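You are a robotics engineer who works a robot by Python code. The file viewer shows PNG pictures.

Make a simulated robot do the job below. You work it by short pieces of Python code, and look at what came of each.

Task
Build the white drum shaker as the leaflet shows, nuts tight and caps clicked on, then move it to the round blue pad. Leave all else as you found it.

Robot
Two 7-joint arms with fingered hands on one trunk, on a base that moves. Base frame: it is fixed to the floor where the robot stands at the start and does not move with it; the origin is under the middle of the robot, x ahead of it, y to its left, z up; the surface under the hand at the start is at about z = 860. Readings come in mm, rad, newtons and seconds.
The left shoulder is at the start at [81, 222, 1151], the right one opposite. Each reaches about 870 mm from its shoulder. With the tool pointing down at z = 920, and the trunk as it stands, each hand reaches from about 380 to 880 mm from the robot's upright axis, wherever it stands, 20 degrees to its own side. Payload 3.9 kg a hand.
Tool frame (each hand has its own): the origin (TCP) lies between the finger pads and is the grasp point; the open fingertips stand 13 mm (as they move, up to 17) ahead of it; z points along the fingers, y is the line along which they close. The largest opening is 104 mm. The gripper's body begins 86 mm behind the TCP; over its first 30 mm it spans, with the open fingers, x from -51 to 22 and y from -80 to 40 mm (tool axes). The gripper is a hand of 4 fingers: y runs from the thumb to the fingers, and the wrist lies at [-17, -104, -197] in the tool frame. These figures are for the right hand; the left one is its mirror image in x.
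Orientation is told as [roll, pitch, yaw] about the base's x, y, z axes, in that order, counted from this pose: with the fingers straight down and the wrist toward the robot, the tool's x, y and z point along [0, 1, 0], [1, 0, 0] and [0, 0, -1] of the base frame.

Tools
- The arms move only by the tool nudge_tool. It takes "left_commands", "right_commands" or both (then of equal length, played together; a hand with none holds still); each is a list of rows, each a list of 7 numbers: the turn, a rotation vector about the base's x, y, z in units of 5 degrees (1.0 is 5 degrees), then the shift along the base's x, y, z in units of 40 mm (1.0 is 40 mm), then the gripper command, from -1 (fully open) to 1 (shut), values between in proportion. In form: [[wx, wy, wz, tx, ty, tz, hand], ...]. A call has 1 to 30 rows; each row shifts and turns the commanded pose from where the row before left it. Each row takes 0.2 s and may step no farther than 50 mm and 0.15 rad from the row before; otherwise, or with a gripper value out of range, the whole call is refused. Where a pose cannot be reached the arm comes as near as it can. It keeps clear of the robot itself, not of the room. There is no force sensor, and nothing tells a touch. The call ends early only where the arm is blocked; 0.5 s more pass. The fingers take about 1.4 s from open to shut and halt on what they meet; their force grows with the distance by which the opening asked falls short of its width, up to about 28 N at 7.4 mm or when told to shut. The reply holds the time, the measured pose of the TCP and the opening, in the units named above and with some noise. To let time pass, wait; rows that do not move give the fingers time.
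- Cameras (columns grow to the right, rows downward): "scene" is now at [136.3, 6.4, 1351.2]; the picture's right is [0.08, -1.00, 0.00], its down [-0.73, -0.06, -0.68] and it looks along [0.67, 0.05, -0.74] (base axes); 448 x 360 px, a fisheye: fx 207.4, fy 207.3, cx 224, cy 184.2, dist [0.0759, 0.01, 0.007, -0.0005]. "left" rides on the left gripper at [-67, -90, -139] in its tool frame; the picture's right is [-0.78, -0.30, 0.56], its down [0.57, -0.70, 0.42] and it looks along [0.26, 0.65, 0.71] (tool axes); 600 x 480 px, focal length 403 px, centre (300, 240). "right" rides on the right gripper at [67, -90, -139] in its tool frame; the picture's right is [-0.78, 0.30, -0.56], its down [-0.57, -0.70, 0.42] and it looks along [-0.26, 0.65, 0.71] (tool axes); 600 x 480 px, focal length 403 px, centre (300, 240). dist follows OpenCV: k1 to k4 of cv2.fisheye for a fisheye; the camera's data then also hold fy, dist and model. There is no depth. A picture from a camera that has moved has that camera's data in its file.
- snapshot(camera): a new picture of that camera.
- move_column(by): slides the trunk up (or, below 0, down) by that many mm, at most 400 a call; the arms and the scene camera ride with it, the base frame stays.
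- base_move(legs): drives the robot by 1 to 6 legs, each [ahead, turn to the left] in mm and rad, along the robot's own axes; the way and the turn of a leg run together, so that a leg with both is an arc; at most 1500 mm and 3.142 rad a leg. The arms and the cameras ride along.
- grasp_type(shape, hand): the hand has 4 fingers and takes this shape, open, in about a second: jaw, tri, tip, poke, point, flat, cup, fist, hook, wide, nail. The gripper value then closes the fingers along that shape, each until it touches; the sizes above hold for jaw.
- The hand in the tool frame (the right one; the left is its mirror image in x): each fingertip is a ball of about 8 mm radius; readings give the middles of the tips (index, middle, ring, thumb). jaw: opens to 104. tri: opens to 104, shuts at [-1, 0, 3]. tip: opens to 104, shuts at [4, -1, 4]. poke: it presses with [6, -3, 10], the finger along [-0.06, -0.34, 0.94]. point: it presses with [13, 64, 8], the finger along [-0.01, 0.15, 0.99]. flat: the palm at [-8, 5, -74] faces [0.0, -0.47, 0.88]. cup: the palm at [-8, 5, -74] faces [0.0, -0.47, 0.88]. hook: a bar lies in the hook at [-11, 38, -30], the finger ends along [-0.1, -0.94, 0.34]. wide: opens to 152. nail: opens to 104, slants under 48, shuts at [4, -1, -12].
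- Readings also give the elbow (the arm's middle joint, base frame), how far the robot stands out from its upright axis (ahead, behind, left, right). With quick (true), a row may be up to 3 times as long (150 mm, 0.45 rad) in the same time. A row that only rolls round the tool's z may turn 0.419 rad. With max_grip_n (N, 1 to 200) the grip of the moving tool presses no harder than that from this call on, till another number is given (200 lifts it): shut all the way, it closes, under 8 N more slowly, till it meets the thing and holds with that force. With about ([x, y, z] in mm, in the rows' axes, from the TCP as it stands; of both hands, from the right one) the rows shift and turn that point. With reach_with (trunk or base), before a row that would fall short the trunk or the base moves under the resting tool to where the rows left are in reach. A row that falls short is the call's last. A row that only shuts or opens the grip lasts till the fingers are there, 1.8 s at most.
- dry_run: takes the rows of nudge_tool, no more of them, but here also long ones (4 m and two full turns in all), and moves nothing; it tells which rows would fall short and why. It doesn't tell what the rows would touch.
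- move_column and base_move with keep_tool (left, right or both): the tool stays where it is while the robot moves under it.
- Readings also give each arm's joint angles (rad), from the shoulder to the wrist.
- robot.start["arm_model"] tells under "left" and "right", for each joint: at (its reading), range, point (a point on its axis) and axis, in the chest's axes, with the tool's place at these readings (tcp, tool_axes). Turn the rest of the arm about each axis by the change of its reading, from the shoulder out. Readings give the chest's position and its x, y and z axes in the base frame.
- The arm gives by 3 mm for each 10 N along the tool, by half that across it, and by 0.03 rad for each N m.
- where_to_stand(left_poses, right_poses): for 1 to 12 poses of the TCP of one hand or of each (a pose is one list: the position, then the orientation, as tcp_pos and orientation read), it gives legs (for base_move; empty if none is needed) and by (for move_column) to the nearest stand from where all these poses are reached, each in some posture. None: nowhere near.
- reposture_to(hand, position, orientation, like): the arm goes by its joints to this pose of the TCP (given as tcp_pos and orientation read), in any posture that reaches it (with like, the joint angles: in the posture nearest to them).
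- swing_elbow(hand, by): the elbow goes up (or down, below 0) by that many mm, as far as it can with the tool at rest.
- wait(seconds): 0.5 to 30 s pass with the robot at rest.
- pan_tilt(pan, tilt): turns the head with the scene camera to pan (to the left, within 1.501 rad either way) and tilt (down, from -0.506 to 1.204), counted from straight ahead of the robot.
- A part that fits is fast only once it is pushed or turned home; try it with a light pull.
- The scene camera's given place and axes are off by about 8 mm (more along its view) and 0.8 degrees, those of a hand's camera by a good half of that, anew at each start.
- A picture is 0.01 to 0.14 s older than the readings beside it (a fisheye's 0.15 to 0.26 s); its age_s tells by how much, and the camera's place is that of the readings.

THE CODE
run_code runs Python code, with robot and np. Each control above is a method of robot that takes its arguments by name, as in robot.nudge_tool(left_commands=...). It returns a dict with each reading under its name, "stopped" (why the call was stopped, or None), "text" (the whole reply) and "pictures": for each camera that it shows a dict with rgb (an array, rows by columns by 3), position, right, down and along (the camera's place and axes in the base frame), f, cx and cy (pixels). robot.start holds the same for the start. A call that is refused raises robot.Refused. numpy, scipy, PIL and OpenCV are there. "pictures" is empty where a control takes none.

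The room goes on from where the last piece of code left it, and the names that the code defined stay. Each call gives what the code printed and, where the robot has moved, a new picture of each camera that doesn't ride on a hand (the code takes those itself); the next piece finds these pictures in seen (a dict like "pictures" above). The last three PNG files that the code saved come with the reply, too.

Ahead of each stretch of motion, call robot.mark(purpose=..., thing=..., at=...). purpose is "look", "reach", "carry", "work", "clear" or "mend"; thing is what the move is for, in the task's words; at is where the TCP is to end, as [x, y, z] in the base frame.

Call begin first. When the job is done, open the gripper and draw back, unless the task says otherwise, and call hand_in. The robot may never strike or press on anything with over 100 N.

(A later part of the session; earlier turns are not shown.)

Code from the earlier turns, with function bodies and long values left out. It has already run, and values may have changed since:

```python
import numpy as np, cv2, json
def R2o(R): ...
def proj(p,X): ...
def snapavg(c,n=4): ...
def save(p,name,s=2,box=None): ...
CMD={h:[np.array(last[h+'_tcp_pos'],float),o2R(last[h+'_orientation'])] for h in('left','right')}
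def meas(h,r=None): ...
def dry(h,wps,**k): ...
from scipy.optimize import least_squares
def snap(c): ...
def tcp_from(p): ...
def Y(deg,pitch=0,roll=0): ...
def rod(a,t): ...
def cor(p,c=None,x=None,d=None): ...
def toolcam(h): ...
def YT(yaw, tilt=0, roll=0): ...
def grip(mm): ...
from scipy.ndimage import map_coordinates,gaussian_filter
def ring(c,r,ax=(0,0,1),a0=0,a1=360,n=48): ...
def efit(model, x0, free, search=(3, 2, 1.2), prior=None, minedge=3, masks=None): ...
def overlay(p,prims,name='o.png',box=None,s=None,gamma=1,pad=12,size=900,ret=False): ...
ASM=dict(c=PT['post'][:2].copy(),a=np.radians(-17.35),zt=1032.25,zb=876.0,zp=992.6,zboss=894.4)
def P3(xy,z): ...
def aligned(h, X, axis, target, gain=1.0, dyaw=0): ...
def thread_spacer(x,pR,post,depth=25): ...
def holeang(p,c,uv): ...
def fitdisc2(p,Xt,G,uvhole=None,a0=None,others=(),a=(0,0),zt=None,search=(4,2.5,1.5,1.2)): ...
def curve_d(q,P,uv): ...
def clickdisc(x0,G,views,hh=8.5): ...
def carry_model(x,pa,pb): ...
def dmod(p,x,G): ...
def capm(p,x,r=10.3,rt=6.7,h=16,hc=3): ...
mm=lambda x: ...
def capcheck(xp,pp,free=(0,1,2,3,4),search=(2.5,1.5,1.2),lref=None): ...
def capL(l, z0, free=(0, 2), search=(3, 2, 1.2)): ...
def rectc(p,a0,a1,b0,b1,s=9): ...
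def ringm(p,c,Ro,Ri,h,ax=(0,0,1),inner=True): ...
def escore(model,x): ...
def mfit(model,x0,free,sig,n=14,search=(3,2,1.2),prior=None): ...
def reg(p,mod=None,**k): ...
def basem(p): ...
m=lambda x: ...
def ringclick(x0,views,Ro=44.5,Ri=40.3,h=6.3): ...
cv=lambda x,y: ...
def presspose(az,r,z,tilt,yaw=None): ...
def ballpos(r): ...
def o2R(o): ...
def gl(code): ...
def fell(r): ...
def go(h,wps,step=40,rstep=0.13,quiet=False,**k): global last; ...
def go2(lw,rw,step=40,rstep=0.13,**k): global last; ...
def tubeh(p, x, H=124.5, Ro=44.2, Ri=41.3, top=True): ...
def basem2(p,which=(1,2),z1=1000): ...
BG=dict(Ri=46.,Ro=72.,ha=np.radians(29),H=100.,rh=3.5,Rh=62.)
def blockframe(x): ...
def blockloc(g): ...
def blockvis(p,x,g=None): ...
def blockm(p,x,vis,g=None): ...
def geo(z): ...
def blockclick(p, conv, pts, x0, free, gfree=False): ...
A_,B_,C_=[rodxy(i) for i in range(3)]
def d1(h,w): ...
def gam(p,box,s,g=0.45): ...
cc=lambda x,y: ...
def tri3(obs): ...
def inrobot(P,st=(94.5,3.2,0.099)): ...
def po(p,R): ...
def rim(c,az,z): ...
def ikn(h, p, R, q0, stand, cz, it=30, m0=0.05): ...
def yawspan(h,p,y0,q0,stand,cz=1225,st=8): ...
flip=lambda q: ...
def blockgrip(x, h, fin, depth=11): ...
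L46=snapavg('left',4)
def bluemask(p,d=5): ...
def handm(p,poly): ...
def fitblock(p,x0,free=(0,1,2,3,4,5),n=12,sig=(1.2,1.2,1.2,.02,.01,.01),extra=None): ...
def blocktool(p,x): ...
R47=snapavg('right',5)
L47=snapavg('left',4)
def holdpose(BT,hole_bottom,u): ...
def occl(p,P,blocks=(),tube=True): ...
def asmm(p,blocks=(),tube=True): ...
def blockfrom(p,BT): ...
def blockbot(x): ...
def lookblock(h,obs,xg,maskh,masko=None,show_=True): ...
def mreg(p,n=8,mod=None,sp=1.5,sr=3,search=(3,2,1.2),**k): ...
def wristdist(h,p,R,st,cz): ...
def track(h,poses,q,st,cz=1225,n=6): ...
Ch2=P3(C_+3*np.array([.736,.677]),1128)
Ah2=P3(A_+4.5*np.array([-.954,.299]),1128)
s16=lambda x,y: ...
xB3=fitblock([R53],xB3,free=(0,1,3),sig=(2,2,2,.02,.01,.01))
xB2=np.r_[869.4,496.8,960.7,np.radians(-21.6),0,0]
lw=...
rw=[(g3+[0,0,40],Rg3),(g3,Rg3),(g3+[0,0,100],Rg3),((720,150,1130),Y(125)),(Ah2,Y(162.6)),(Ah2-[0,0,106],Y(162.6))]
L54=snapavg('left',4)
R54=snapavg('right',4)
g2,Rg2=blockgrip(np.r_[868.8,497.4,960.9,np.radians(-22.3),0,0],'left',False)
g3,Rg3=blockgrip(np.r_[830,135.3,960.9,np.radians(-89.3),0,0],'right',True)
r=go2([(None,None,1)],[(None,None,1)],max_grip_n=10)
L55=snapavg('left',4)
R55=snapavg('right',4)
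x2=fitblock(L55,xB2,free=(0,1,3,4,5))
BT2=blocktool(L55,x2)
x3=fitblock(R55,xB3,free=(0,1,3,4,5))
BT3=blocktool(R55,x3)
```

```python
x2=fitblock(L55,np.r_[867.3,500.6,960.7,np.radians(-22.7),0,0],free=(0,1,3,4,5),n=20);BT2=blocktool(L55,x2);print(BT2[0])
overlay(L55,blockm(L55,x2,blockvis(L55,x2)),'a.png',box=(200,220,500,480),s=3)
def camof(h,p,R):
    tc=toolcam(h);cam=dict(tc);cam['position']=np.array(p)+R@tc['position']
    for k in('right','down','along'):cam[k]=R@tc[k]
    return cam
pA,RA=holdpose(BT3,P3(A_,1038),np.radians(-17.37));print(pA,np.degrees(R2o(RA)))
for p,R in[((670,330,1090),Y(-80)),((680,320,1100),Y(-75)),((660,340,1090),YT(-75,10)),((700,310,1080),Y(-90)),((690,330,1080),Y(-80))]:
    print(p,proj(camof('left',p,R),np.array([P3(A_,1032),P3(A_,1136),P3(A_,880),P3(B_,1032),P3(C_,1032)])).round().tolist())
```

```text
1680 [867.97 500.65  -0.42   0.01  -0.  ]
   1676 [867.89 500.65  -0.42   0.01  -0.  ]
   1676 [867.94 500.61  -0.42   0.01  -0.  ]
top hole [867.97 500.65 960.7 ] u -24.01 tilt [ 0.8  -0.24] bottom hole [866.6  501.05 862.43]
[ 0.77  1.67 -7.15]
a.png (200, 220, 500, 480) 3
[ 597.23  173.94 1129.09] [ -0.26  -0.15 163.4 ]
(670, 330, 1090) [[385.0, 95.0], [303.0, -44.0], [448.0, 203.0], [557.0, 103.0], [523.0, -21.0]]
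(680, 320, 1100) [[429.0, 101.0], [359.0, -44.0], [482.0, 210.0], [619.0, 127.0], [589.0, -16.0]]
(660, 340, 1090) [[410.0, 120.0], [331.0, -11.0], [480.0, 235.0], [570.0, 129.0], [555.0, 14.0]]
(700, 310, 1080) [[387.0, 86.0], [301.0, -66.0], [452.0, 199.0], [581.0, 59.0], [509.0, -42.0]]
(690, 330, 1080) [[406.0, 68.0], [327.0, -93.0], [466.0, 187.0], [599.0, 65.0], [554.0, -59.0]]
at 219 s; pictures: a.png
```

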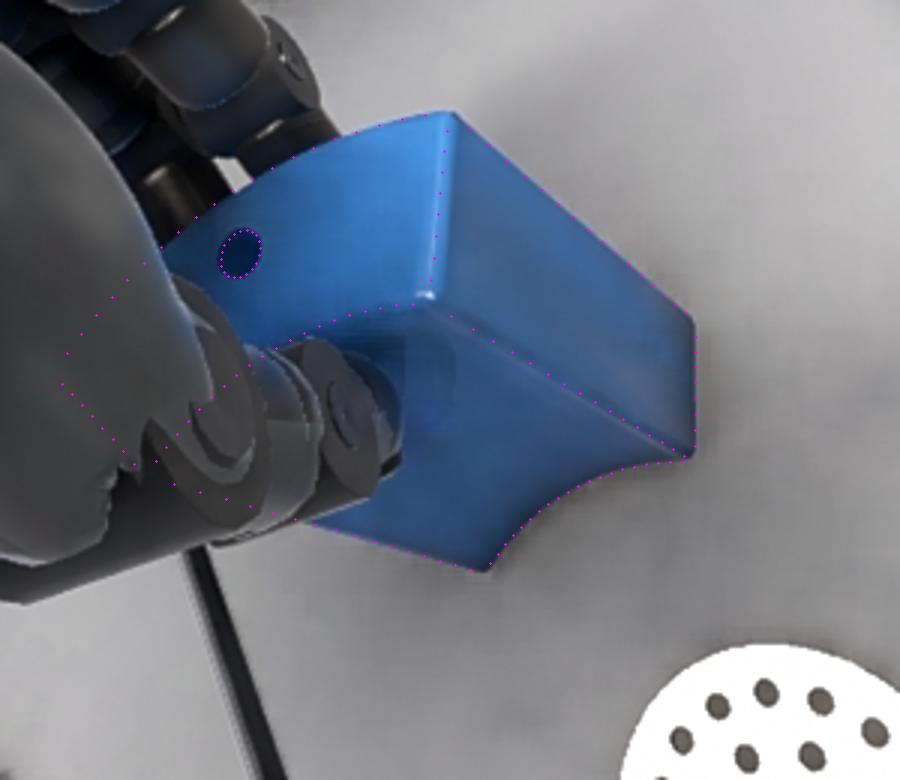

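```python
lw=[(g2+[0,0,10],Rg2,1,10),(g2+[-35,-28,95],Y(-30),1,36),((740,392,1125),Y(-58),1,40),((655,322,1135),Y(-83),1,30)]
rw=[(g3+[0,0,10],Rg3,1,10),(g3+[-28,4,95],Y(100),1,36),((700,160,1130),Y(132),1,30),(pA+[14,-2,1],rod([0,0,1],-0.07)@RA,1,30),(pA,RA,1,15)]
print(go2(lw,rw,dry=True))
robot.mark(purpose='carry',thing='blue blocks',at=[float(v) for v in pA-[0,0,106]])
r=go2(lw,rw,max_grip_n=10)
R56=snapavg('right',4);L56=snapavg('left',4);R56['mask']=R55['mask'];L56['mask']=L55['mask']
save(R56,'a.png',1.6);save(L56,'b.png',1.6)
```

```text
every row is in reach
left fingertips at the last pose, as now bent (base frame): [[648.0, 305.0, 1129.0], [667.0, 307.0, 1130.0], [683.0, 331.0, 1197.0], [653.0, 343.0, 1131.0]]
right fingertips at the last pose, as now bent (base frame): [[578.0, 171.0, 1124.0], [582.0, 189.0, 1124.0], [612.0, 200.0, 1192.0], [617.0, 167.0, 1125.0]]
left pos [ 653.3  323.5 1132.7] ori [-0.003, -0.002, -1.453] open 18.3 err [-1.7  1.5 -2.3] rerr 0.006
right pos [ 598.2  173.1 1128.7] ori [-0.008, -0.008, 2.855] open 21.0 err [ 0.97 -0.84 -0.39] rerr 0.007
at 223 s; pictures: scene, a.png, b.png
```

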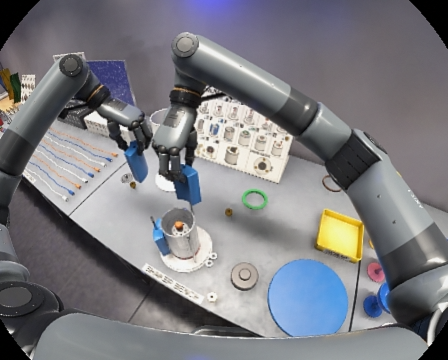

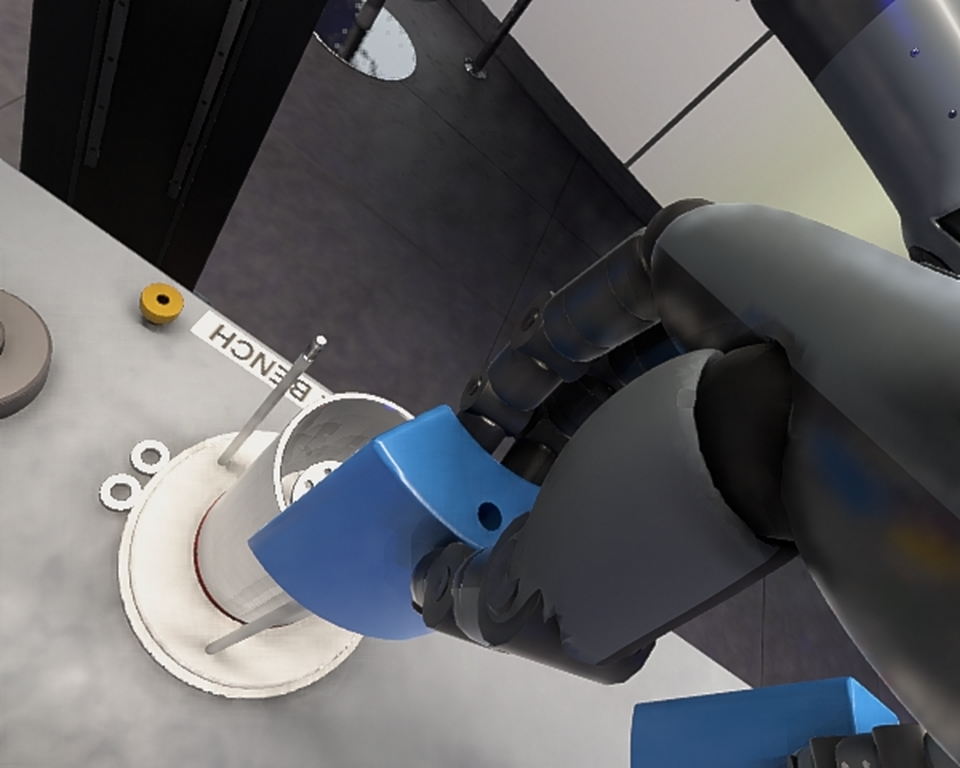

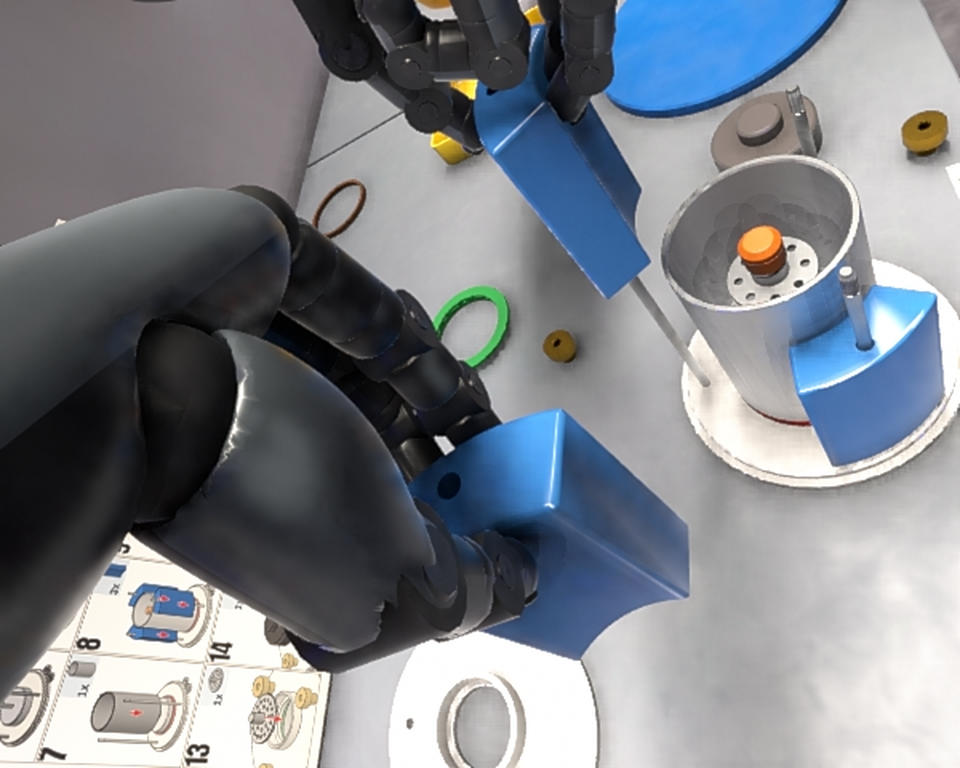

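```python
x56=blockfrom(R56,BT3)
handm(L56,[[(270,0),(275,95),(298,100),(296,52),(335,52),(340,70),(362,80),(385,50),(385,0)]])
mreg(R56,blocks=[x56]);mreg(L56,blocks=[x56])
x56=fitblock([R56,L56],x56,n=16);print('rod',A_)
overlay(R56,asmm(R56,[x56])+blockm(R56,x56,blockvis(R56,x56)),'a.png',box=(60,200,360,450),s=3)
overlay(L56,asmm(L56,[x56])+blockm(L56,x56,blockvis(L56,x56)),'b.png',box=(280,10,600,320),s=3)
```

```text
mreg right [4537, 4537, 4537, 4537, 4537, 4536, 4536, 2081] [ 1.28  0.47  0.67  1.26 -0.73 -0.3 ]
  mreg left [3795, 3795, 3795, 3793, 3793, 3792, 3522, 2759] [ 1.14 -0.72  0.56  0.36  0.54 -2.06]
   3651 [ 602.45  172.23 1136.18   -0.3     0.      0.  ]
   3650 [ 602.43  172.26 1136.13   -0.3     0.      0.  ]
   3650 [ 602.44  172.25 1136.14   -0.3     0.      0.  ]
top hole [ 602.45  172.23 1136.18] u -17.22 tilt [0.11 0.25] bottom hole [ 602.26  171.81 1037.9 ]
rod [601.76 171.4 ]
a.png (60, 200, 360, 450) 3
b.png (280, 10, 600, 320) 3
at 223 s; pictures: a.png, b.png
```

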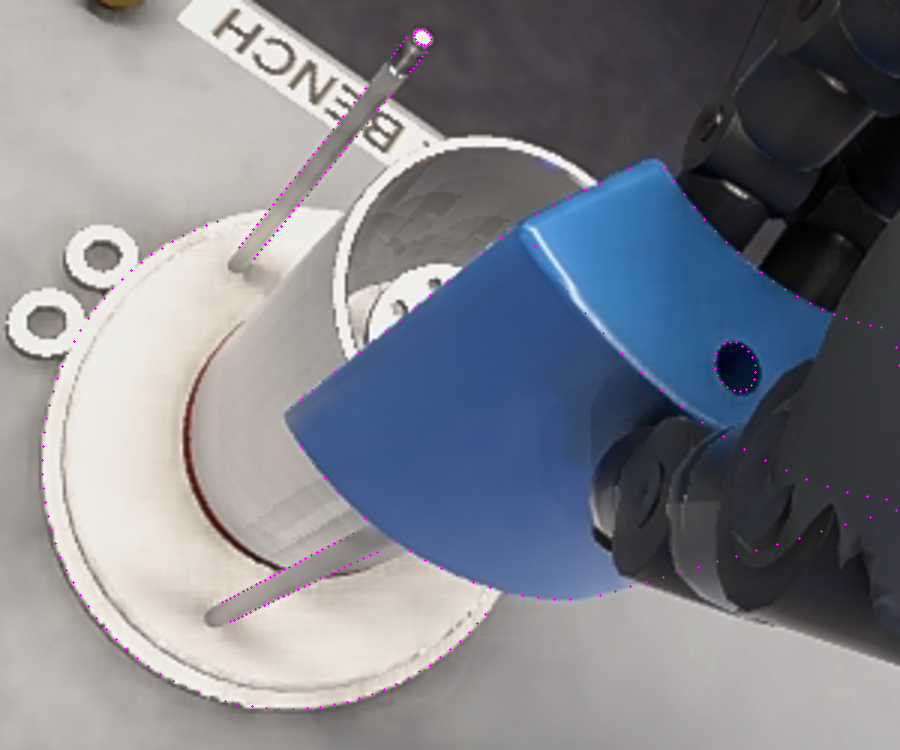

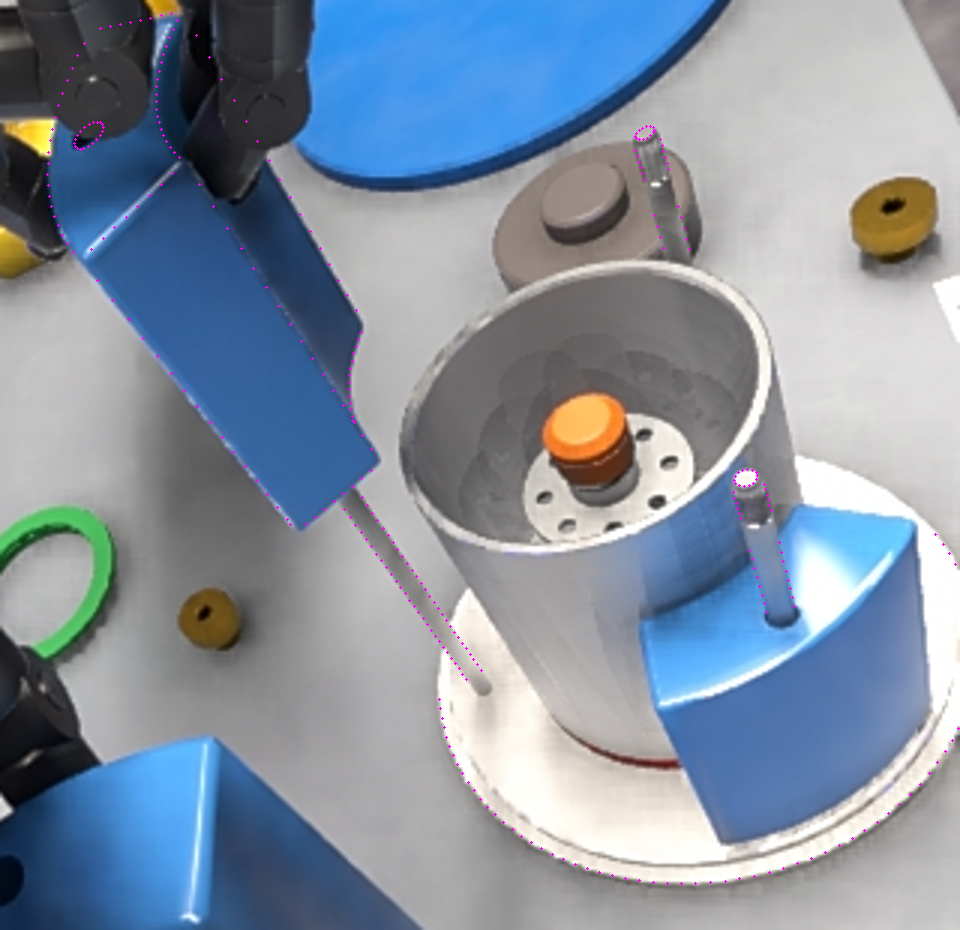

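```python
b,a_=blockbot(x56)
pn,Rn=aligned('right',b,a_,P3(A_,1034.5),gain=0.7)
r=go('right',[(pn,Rn,1,4),(pn+[0,0,-12],Rn,1,4)],max_grip_n=10)
x57,(R57,L57)=lookblock('right','left',np.r_[A_,1022.5+BG['H'],np.radians(-17.3),0,0],R55['mask'],None);print(A_,blocktool(R56,x56)[0])
```

```text
right pos [ 597.4  172.1 1112.4] ori [-0.008, -0.008, 2.853] open 21.0 err [ 0.79 -1.15 -1.29] rerr 0.006
  reg right [ 0.03 -0.05  1.46 -0.03  0.57 -1.53] n 189 inl 182
  reg left [ 2.14  0.06  0.64  0.6  -0.08 -2.07] n 164 inl 144
   4103 [ 601.57  171.92 1121.06   -0.29    0.      0.01]
   4094 [ 601.41  171.71 1121.     -0.3     0.      0.01]
   4094 [ 601.41  171.71 1121.     -0.3     0.      0.01]
top hole [ 601.57  171.92 1121.06] u -16.89 tilt [0.17 0.45] bottom hole [ 601.27  171.16 1022.78]
in tool [ 0.11 -4.62 -7.19]
a.png (65, 188, 379, 448) 2
b.png (299, 20, 619, 317) 2
[601.76 171.4 ] [-0.34 -4.7  -7.78]
at 224 s; pictures: scene, a.png, b.png
```

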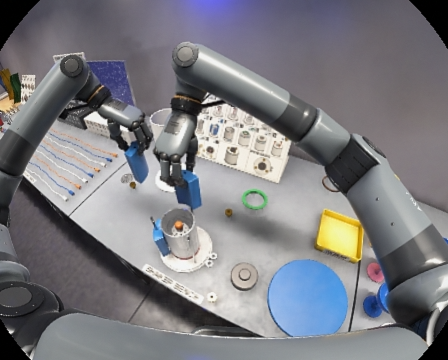

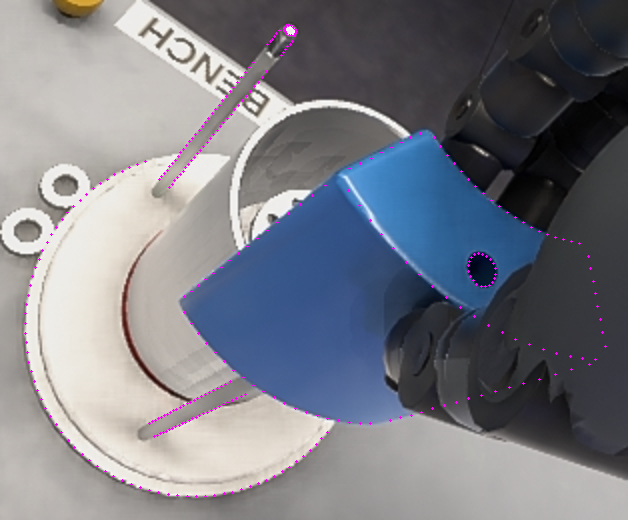

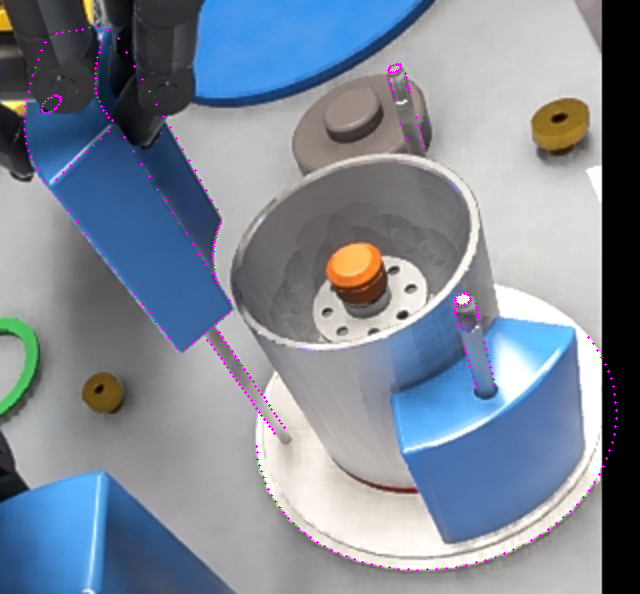

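```python
b,a_=blockbot(x57)
pn,Rn=aligned('right',b,a_,P3(A_,1012),gain=0.6,dyaw=np.radians(-0.3))
pe=pn+[0,0,932-1012]
r=go('right',[(pn,Rn,1,11),(pn+[0,0,-12],Rn,1,6),(pe+[0,0,8],Rn,1,20),(pe,Rn,1,8)],max_grip_n=10)
R58=snapavg('right',2);R58['mask']=R55['mask'];xg=np.r_[A_,932+BG['H'],np.radians(-17.3),0,0];reg(R58,mod=asmm,blocks=[xg],sp=1.5,sr=3);x58=fitblock(R58,xg,free=(2,3),n=4)
assert abs(x58[2]-xg[2])<3
robot.mark(purpose='clear',thing='blue block',at=[float(v) for v in pe+[0,0,36]])
r=go('right',[(None,None,grip(44))],max_grip_n=10)
r=go('right',[(pe+[0,0,36],Rn,grip(44),18)],max_grip_n=10)
L59=snapavg('left',4);xs=np.r_[A_,875.7+BG['H'],np.radians(-17.3),0,0];reg(L59,mod=asmm,blocks=[xs],sp=1.5,sr=3)
overlay(L59,asmm(L59,[xs])+blockm(L59,xs,blockvis(L59,xs)),'a.png',box=(280,10,600,320),s=3)
for p,R in[((650,40,1100),Y(150)),((660,40,1110),Y(150)),((670,50,1110),Y(160)),((650,20,1100),YT(145,8))]:
    print(p,proj(camof('right',p,R),np.array([P3(C_,1032),P3(C_,1136),P3(C_,880),P3(B_,1032),P3(A_,1032)])).round().tolist())
```

```text
right pos [ 596.9  172.2 1022.1] ori [-0.016, -0.003, 2.853] open 21.0 err [-0.04 -0.89 -0.81] rerr 0.007
  reg right [ 0.21  0.4   1.73  0.14 -0.21 -0.29] n 161 inl 153
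   1581 [1029.71   -0.3 ]
   1581 [1029.71   -0.3 ]
   1581 [1029.71   -0.3 ]
top hole [ 601.76  171.4  1029.71] u -17.33 tilt [0. 0.] bottom hole [601.76 171.4  931.42]
right pos [ 597.2  172.3 1022.5] ori [-0.016, -0.001, 2.851] open 42.8 err [ 0.26 -0.79 -0.41] rerr 0.006
right pos [ 596.7  172.2 1057.8] ori [-0.02, -0.001, 2.851] open 43.1 err [-0.24 -0.89 -1.11] rerr 0.009
  reg left [ 2.2   0.19 -0.05  1.05 -0.86 -2.5 ] n 158 inl 134
a.png (280, 10, 600, 320) 3
(650, 40, 1100) [[336.0, 171.0], [432.0, 86.0], [253.0, 245.0], [424.0, 224.0], [383.0, 289.0]]
(660, 40, 1110) [[327.0, 168.0], [417.0, 86.0], [248.0, 241.0], [414.0, 219.0], [371.0, 281.0]]
(670, 50, 1110) [[345.0, 182.0], [437.0, 105.0], [263.0, 251.0], [429.0, 245.0], [374.0, 296.0]]
(650, 20, 1100) [[318.0, 187.0], [404.0, 103.0], [236.0, 267.0], [400.0, 230.0], [376.0, 292.0]]
at 228 s; pictures: scene, a.png
```

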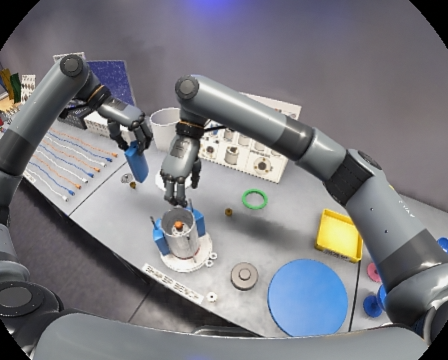

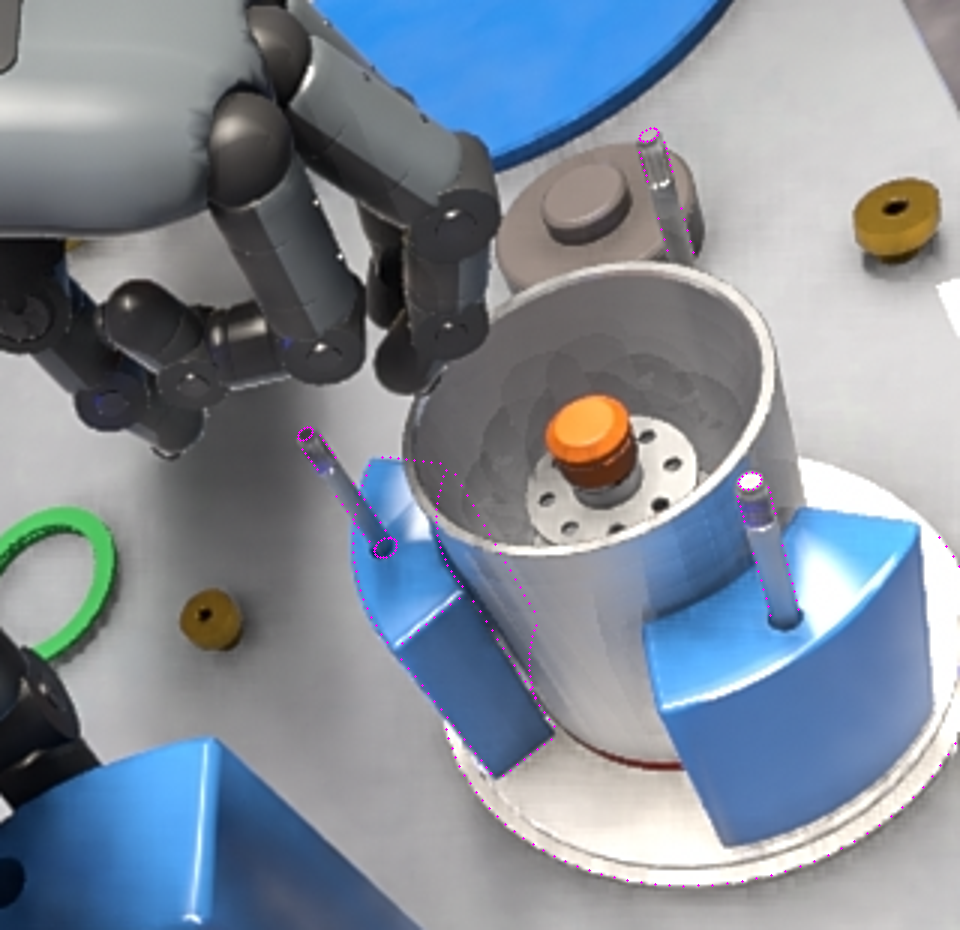

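```python
ASM['blocks'].append(xs)
obp,obR=np.array([655,25,1105.]),Y(124)
print(proj(camof('right',obp,obR),np.array([P3(C_,1032),P3(C_,1136),P3(C_,880),P3(B_,1032),P3(A_,1032)])).round().tolist())
pC,RC=holdpose(BT2,P3(C_,1038),np.radians(-137.4));print(pC,np.degrees(R2o(RC)))
lw=[((640,305,1138),Y(-88),1,12),(pC+[12,13,4],rod([0,0,1],0.07)@RC,1,26),(pC,RC,1,10)]
rw=[((622,115,1085),Y(150),grip(80),22),(obp,obR,-1,25)]
t=go2(lw,rw,dry=True);print(t);assert t.startswith('every')
robot.mark(purpose='carry',thing='blue block',at=[float(v) for v in pC-[0,0,106]])
r=go2(lw,rw,max_grip_n=10);print(r['left_joint angles'])
R60=snapavg('right',4);L60=snapavg('left',4);L60['mask']=L55['mask']
save(R60,'a.png',1.6);save(L60,'b.png',1.6)
```

```text
[[261.0, 112.0], [340.0, 5.0], [193.0, 203.0], [354.0, 134.0], [341.0, 215.0]]
[ 497.58  149.57 1129.11] [   0.16   -0.62 -135.79]
every row is in reach
left fingertips at the last pose, as now bent (base frame): [[480.0, 144.0, 1123.0], [493.0, 131.0, 1124.0], [521.0, 132.0, 1193.0], [512.0, 164.0, 1125.0]]
right fingertips at the last pose, as now bent (base frame): [[631.0, 43.0, 1099.0], [647.0, 55.0, 1100.0], [684.0, 35.0, 1158.0], [673.0, -1.0, 1100.0]]
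left pos [ 496.3  150.2 1127.7] ori [0.0, -0.008, -2.376] open 17.6 err [-1.28  0.63 -1.41] rerr 0.007
right pos [ 655.1   24.6 1103.3] ori [-0.004, -0.001, 2.168] open 102.8 err [ 0.1 -0.4 -1.7] rerr 0.006
[0.871, 1.03, -0.363, 2.272, 2.295, -1.785, -0.941]
at 231 s; pictures: scene, a.png, b.png
```

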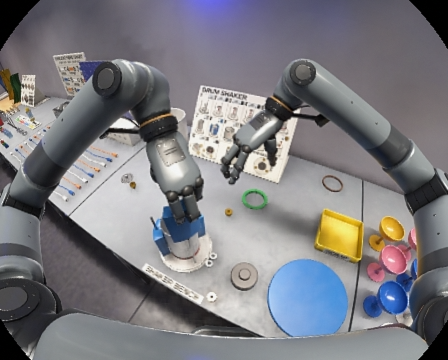

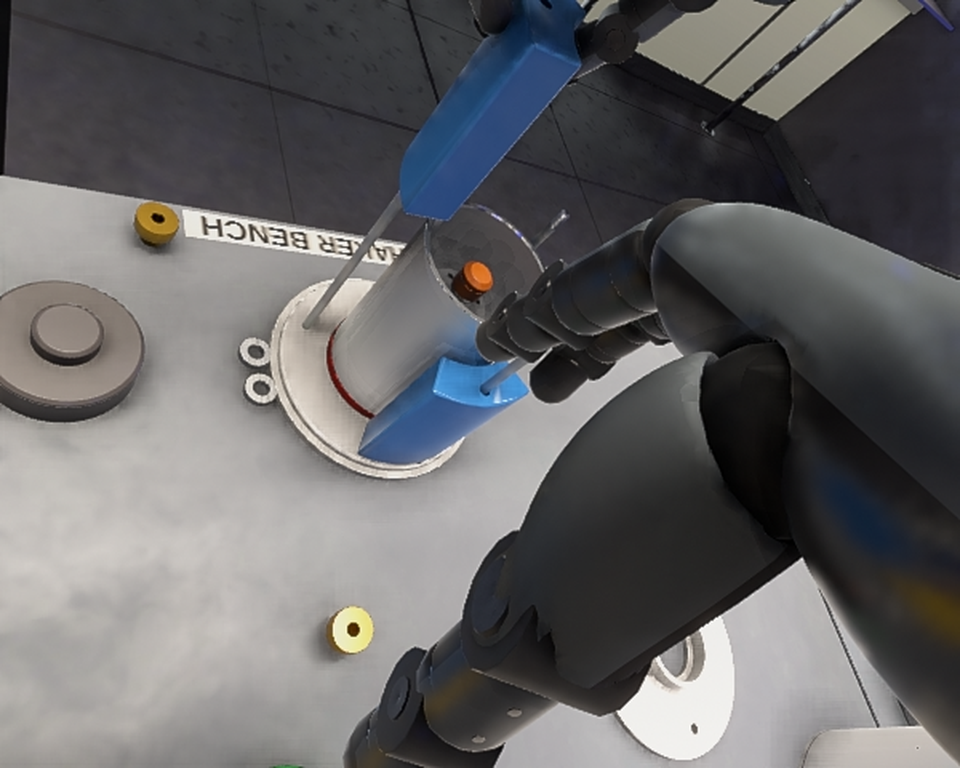

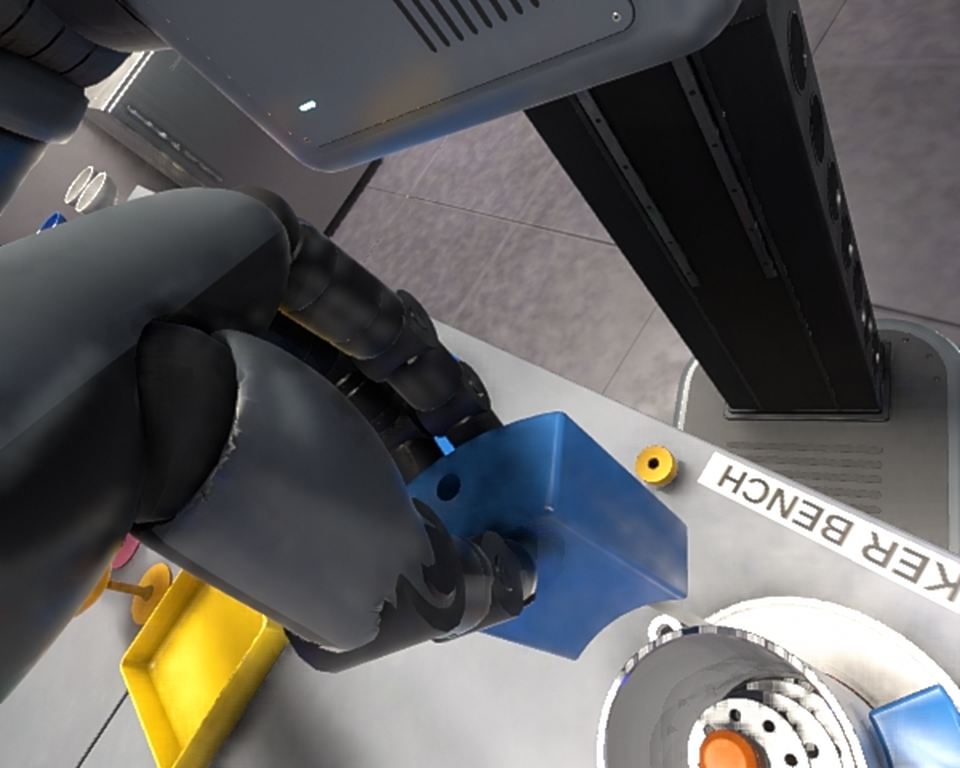

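```python
xt=efit(lambda x:[(p,*ring(x[:3],r_,n=70)) for p in(R47,L59) for r_ in(44.2,41.3)],np.r_[ASM['c'],1008.3],[0,1,2]);print(xt)
ASM['tubec']=xt[:2]-ASM['c'];ASM['ztube']=xt[2]
def asmm2(p,blocks=(),tube=True):
    o=asmm(p,blocks,tube);q=cor(p)
    E=[ring(P3(ASM['c']+ASM['tubec'],ASM['ztube']),r_,n=70) for r_ in(44.2,41.3)] if p['cam']!='scene' else []
    if E:
        P=np.vstack([m[0] for m in E]);T=np.vstack([m[1] for m in E]);k=~occl(p,P,blocks,False)
        if 'mask' in p:uv=proj(q,P);k&=~p['mask'][np.clip(uv[:,1].astype(int),0,479),np.clip(uv[:,0].astype(int),0,599)]
        o.append((p,P[k],T[k]))
    return o
x60=blockfrom(L60,BT2);S60=snapavg('scene',8)
handm(R60,[[(290,0),(295,25),(325,22),(330,0)],[(360,0),(358,50),(400,40),(400,0)],[(295,200),(295,230),(330,230),(330,255),(400,255),(400,150),(340,160)]])
mreg(R60,mod=asmm2,blocks=[x60]);mreg(L60,mod=asmm2,blocks=[x60]);mreg(S60,mod=asmm2,blocks=[x60],search=(2,1.5,1))
x60=fitblock([R60,L60],x60,n=16);print('rod',C_)
xr_=fitblock([R60],x60,n=8)
overlay(R60,asmm2(R60,[x60])+blockm(R60,x60,blockvis(R60,x60)),'a.png',box=(140,0,400,310),s=3)
overlay(L60,asmm2(L60,[x60])+blockm(L60,x60,blockvis(L60,x60)),'b.png',box=(250,230,600,480),s=3)
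overlay(S60,asmm2(S60,[x60])+blockm(S60,x60,blockvis(S60,x60)),'c.png',box=(140,190,230,280))
```

```text
fit n 185 inl 132 med 0.34
[ 543.04  189.39 1008.46]
  mreg right [4576, 4576, 4571, 4570, 4569, 4568, 4323, 4272] [-8.37  2.94  1.22  4.69 17.02 14.37]
  mreg left [2394, 2379, 2371, 2370, 2370, 2349, 1707, 1621] [-0.85 -1.46 -0.21 -2.29  3.26  0.47]
  mreg scene [2926, 2925, 2925, 2925, 2925, 2925, 2924, 2924] [-0.03 -0.28 -0.38  0.54 -0.92 -1.76]
   2347 [ 496.25  146.72 1134.64   -2.39   -0.      0.01]
   2334 [ 496.25  145.98 1134.97   -2.38   -0.     -0.  ]
   2317 [ 496.1   147.67 1134.37   -2.39   -0.01    0.02]
top hole [ 496.25  146.72 1134.64] u -136.78 tilt [-0.21  0.49] bottom hole [ 496.6   145.87 1036.36]
rod [496.97 147.92]
   1111 [ 499.96  141.72 1137.     -2.41    0.     -0.01]
   1110 [ 499.9   141.86 1136.94   -2.41    0.     -0.01]
   1110 [ 499.92  141.84 1136.94   -2.41    0.     -0.01]
top hole [ 499.96  141.72 1137.  ] u -137.84 tilt [ 0.07 -0.4 ] bottom hole [ 499.84  142.41 1038.71]
a.png (140, 0, 400, 310) 3
b.png (250, 230, 600, 480) 3
c.png (140, 190, 230, 280) 10
at 231 s; pictures: a.png, b.png, c.png
```

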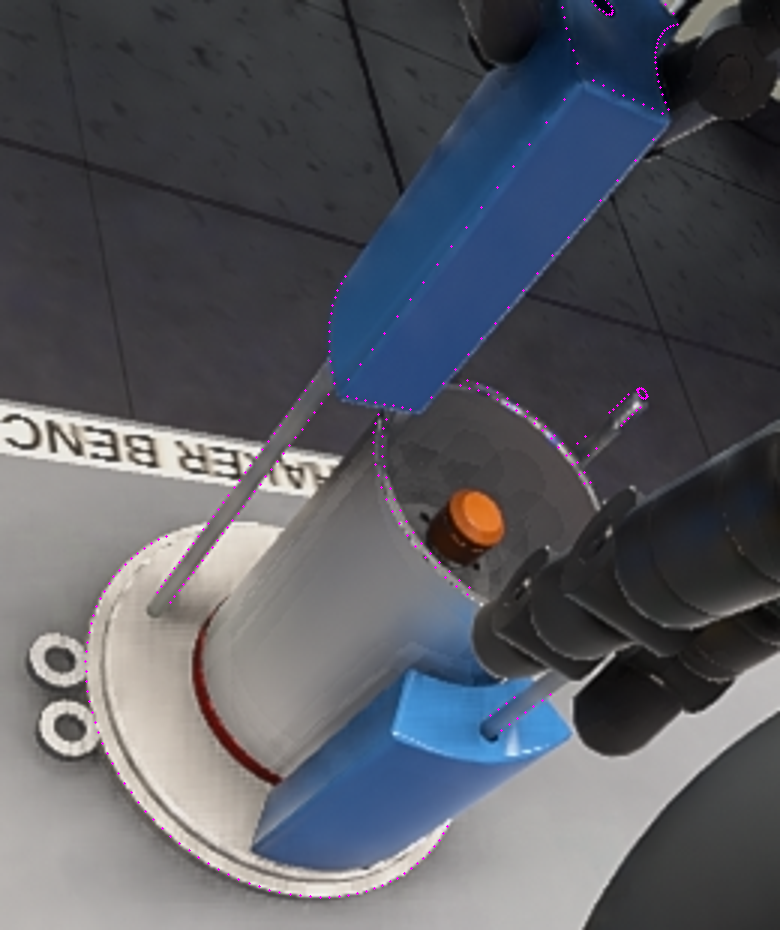

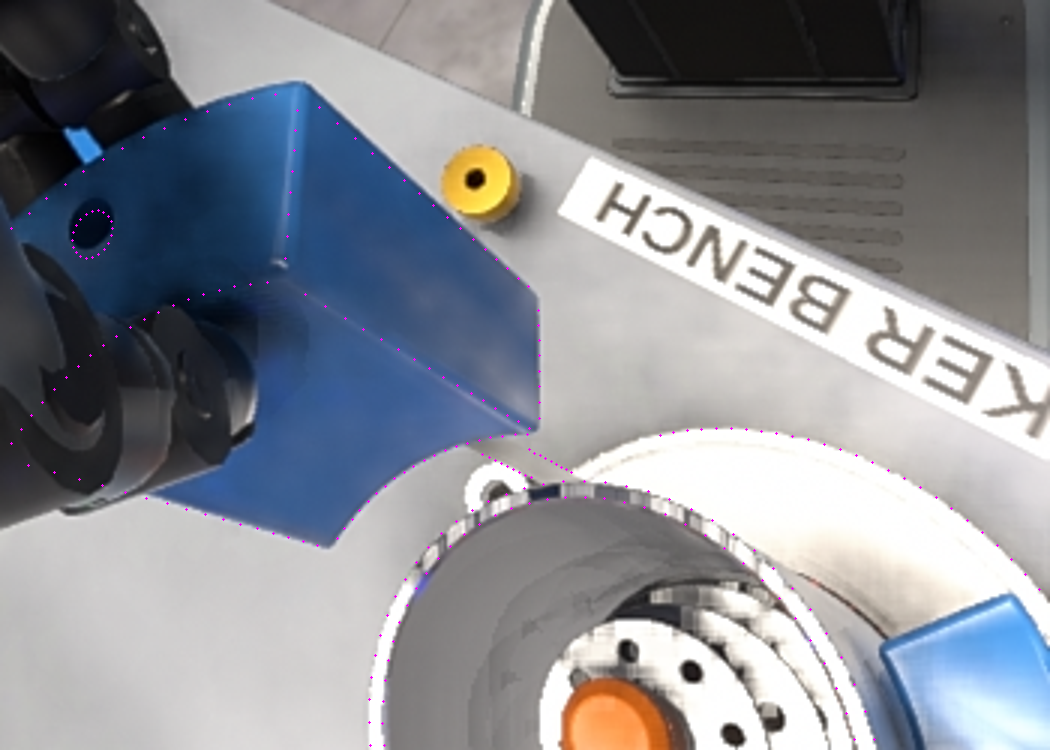

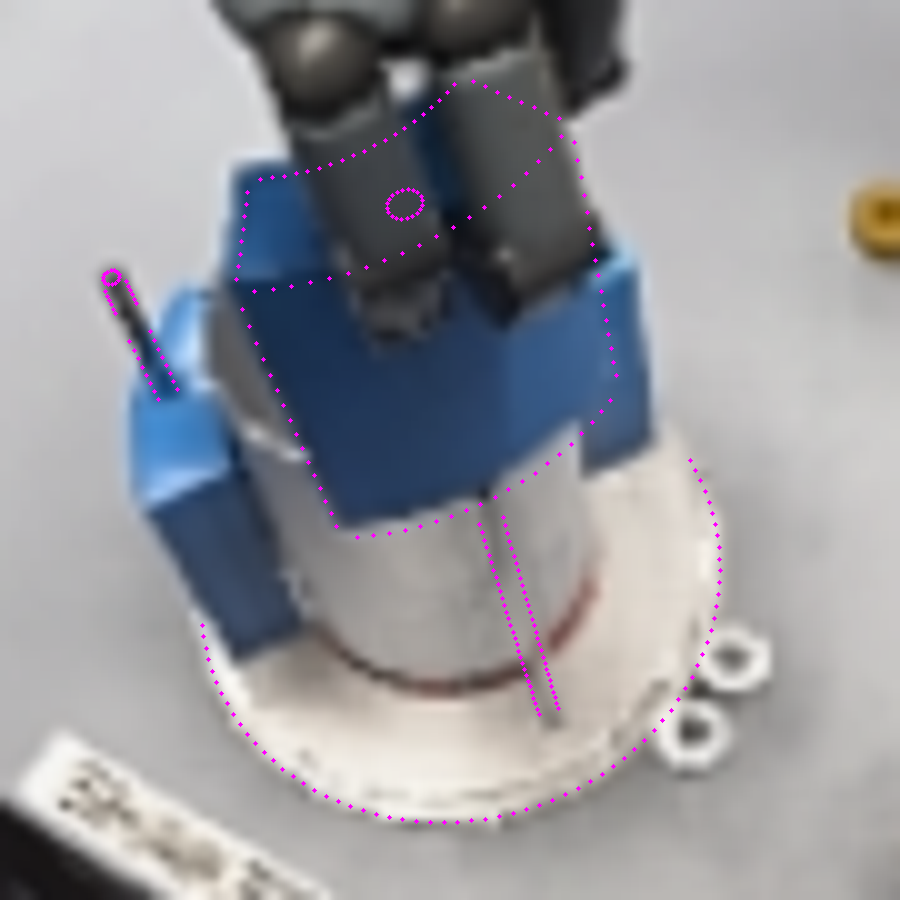

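```python
def reg(p,mod=None,search=(4,2.5,1.2),sp=0.6,sr=1.2,**k):
    mod=mod or asmm
    d=np.array(p.get('dp',np.zeros(6)),float);g=[gaussian_filter(255*(p['rgb'][...,c]/255.)**0.8,0.6) for c in range(3)];H_,W_=p['rgb'].shape[:2]
    for rg in search:
        p['dp']=d;q=cor(p);M=mod(p,**k);P=np.vstack([m[1] for m in M]);T=np.vstack([m[2] for m in M])
        uv=proj(q,P);t=proj(q,P+0.1*T)-uv;t/=np.linalg.norm(t,axis=1)[:,None];nn=np.c_[-t[:,1],t[:,0]]
        s=np.arange(-rg-.5,rg+.51,0.125);pos=uv[:,None,:]+s[None,:,None]*nn[:,None,:]-0.5
        I=np.stack([np.mean([map_coordinates(c,[pos[...,1]+o*t[:,1:2],pos[...,0]+o*t[:,0:1]],order=3,mode='nearest',prefilter=False) for o in(-1,0,1)],0) for c in g],-1)
        gr=np.linalg.norm(I[:,8:]-I[:,:-8],axis=-1)/np.sqrt(3);sc=s[4:-4];j=gr.argmax(1)
        ok=(gr.max(1)>3)&(j>0)&(j<len(sc)-1)&(uv.min(1)>2)&(uv[:,0]<W_-2)&(uv[:,1]<H_-2);e=uv+sc[j][:,None]*nn
        dat=lambda y:((proj(cor(p,d=y),P)-e)*nn).sum(1)[ok]
        def f(y):
            r=dat(y);return np.r_[np.sign(r)*0.5*np.sqrt(np.log1p((r/0.5)**2)),1.0*y/np.array([sp]*3+[sr]*3)]
        d=least_squares(f,d).x
    p['dp']=d;res=dat(d);print('  reg',p['cam'],d,'n',len(res),'inl',int((np.abs(res)<0.5).sum()))
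def asmm3(p,blocks=(),tube=True,seated=(),rim=False):
    o=(asmm2 if rim else asmm)(p,blocks,tube)
    for i in seated:
        x=ASM['blocks'][i];_,P,T=blockm(p,x,blockvis(p,x))[0];sv=ASM['blocks'];ASM['blocks']=[b for j,b in enumerate(sv) if j!=i];k=~occl(p,P,blocks,tube);ASM['blocks']=sv
        if 'mask' in p:uv=proj(cor(p),P);k&=~p['mask'][np.clip(uv[:,1].astype(int),0,p['mask'].shape[0]-1),np.clip(uv[:,0].astype(int),0,p['mask'].shape[1]-1)]
        o.append((p,P[k],T[k]))
    return o
R60['dp']=np.zeros(6);L60['dp']=np.zeros(6);x60=blockfrom(L60,BT2);print(x60)
mreg(R60,mod=asmm3,blocks=[x60],seated=[1],sp=1.2,sr=2);mreg(L60,mod=asmm3,blocks=[x60],rim=True,seated=[0],sp=1.2,sr=2)
x60=fitblock([R60,L60],x60,n=24);print('rod',C_)
xr_=fitblock([R60],x60,n=8);xl_=fitblock([L60],x60,n=8)
overlay(R60,asmm3(R60,[x60],seated=[1],rim=True)+blockm(R60,x60,blockvis(R60,x60)),'a.png',box=(140,0,400,310),s=3)
overlay(L60,asmm3(L60,[x60],seated=[0],rim=True)+blockm(L60,x60,blockvis(L60,x60)),'b.png',box=(250,230,600,480),s=3)
overlay(S60,asmm2(S60,[x60])+blockm(S60,x60,blockvis(S60,x60)),'c.png',box=(140,190,230,280))
```

```text
[ 495.93  147.06 1135.07   -2.4    -0.     -0.  ]
  mreg right [5975, 5975, 5974, 5974, 5974, 5973, 5972, 5972] [-0.55 -0.26  1.66 -0.39 -0.    0.4 ]
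  mreg left [2752, 2705, 2704, 2703, 2703, 2703, 2703, 1174] [-0.12 -0.65  0.04 -0.22  0.68  0.09]
   2740 [ 495.82  147.67 1135.94   -2.38   -0.01    0.01]
   2738 [ 495.79  147.67 1135.93   -2.38   -0.01    0.01]
   2737 [ 495.83  147.68 1135.93   -2.38   -0.01    0.01]
top hole [ 495.82  147.67 1135.94] u -136.54 tilt [-0.68  0.79] bottom hole [ 496.98  146.32 1037.67]
rod [496.97 147.92]
   1111 [ 498.41  144.47 1137.62   -2.39   -0.01    0.01]
   1111 [ 498.41  144.48 1137.62   -2.39   -0.01    0.01]
   1110 [ 498.38  144.53 1137.59   -2.39   -0.01    0.01]
top hole [ 498.41  144.47 1137.62] u -137.01 tilt [-0.41  0.45] bottom hole [ 499.1   143.7  1039.34]
   1823 [ 495.59  148.01 1136.7    -2.4    -0.01    0.01]
   1822 [ 495.64  148.06 1136.77   -2.4    -0.01    0.01]
   1819 [ 495.59  148.06 1136.76   -2.4    -0.01    0.01]
top hole [ 495.59  148.01 1136.7 ] u -137.65 tilt [-0.8   0.82] bottom hole [ 496.97  146.61 1038.44]
a.png (140, 0, 400, 310) 3
b.png (250, 230, 600, 480) 3
c.png (140, 190, 230, 280) 10
at 231 s; pictures: a.png, b.png, c.png
```

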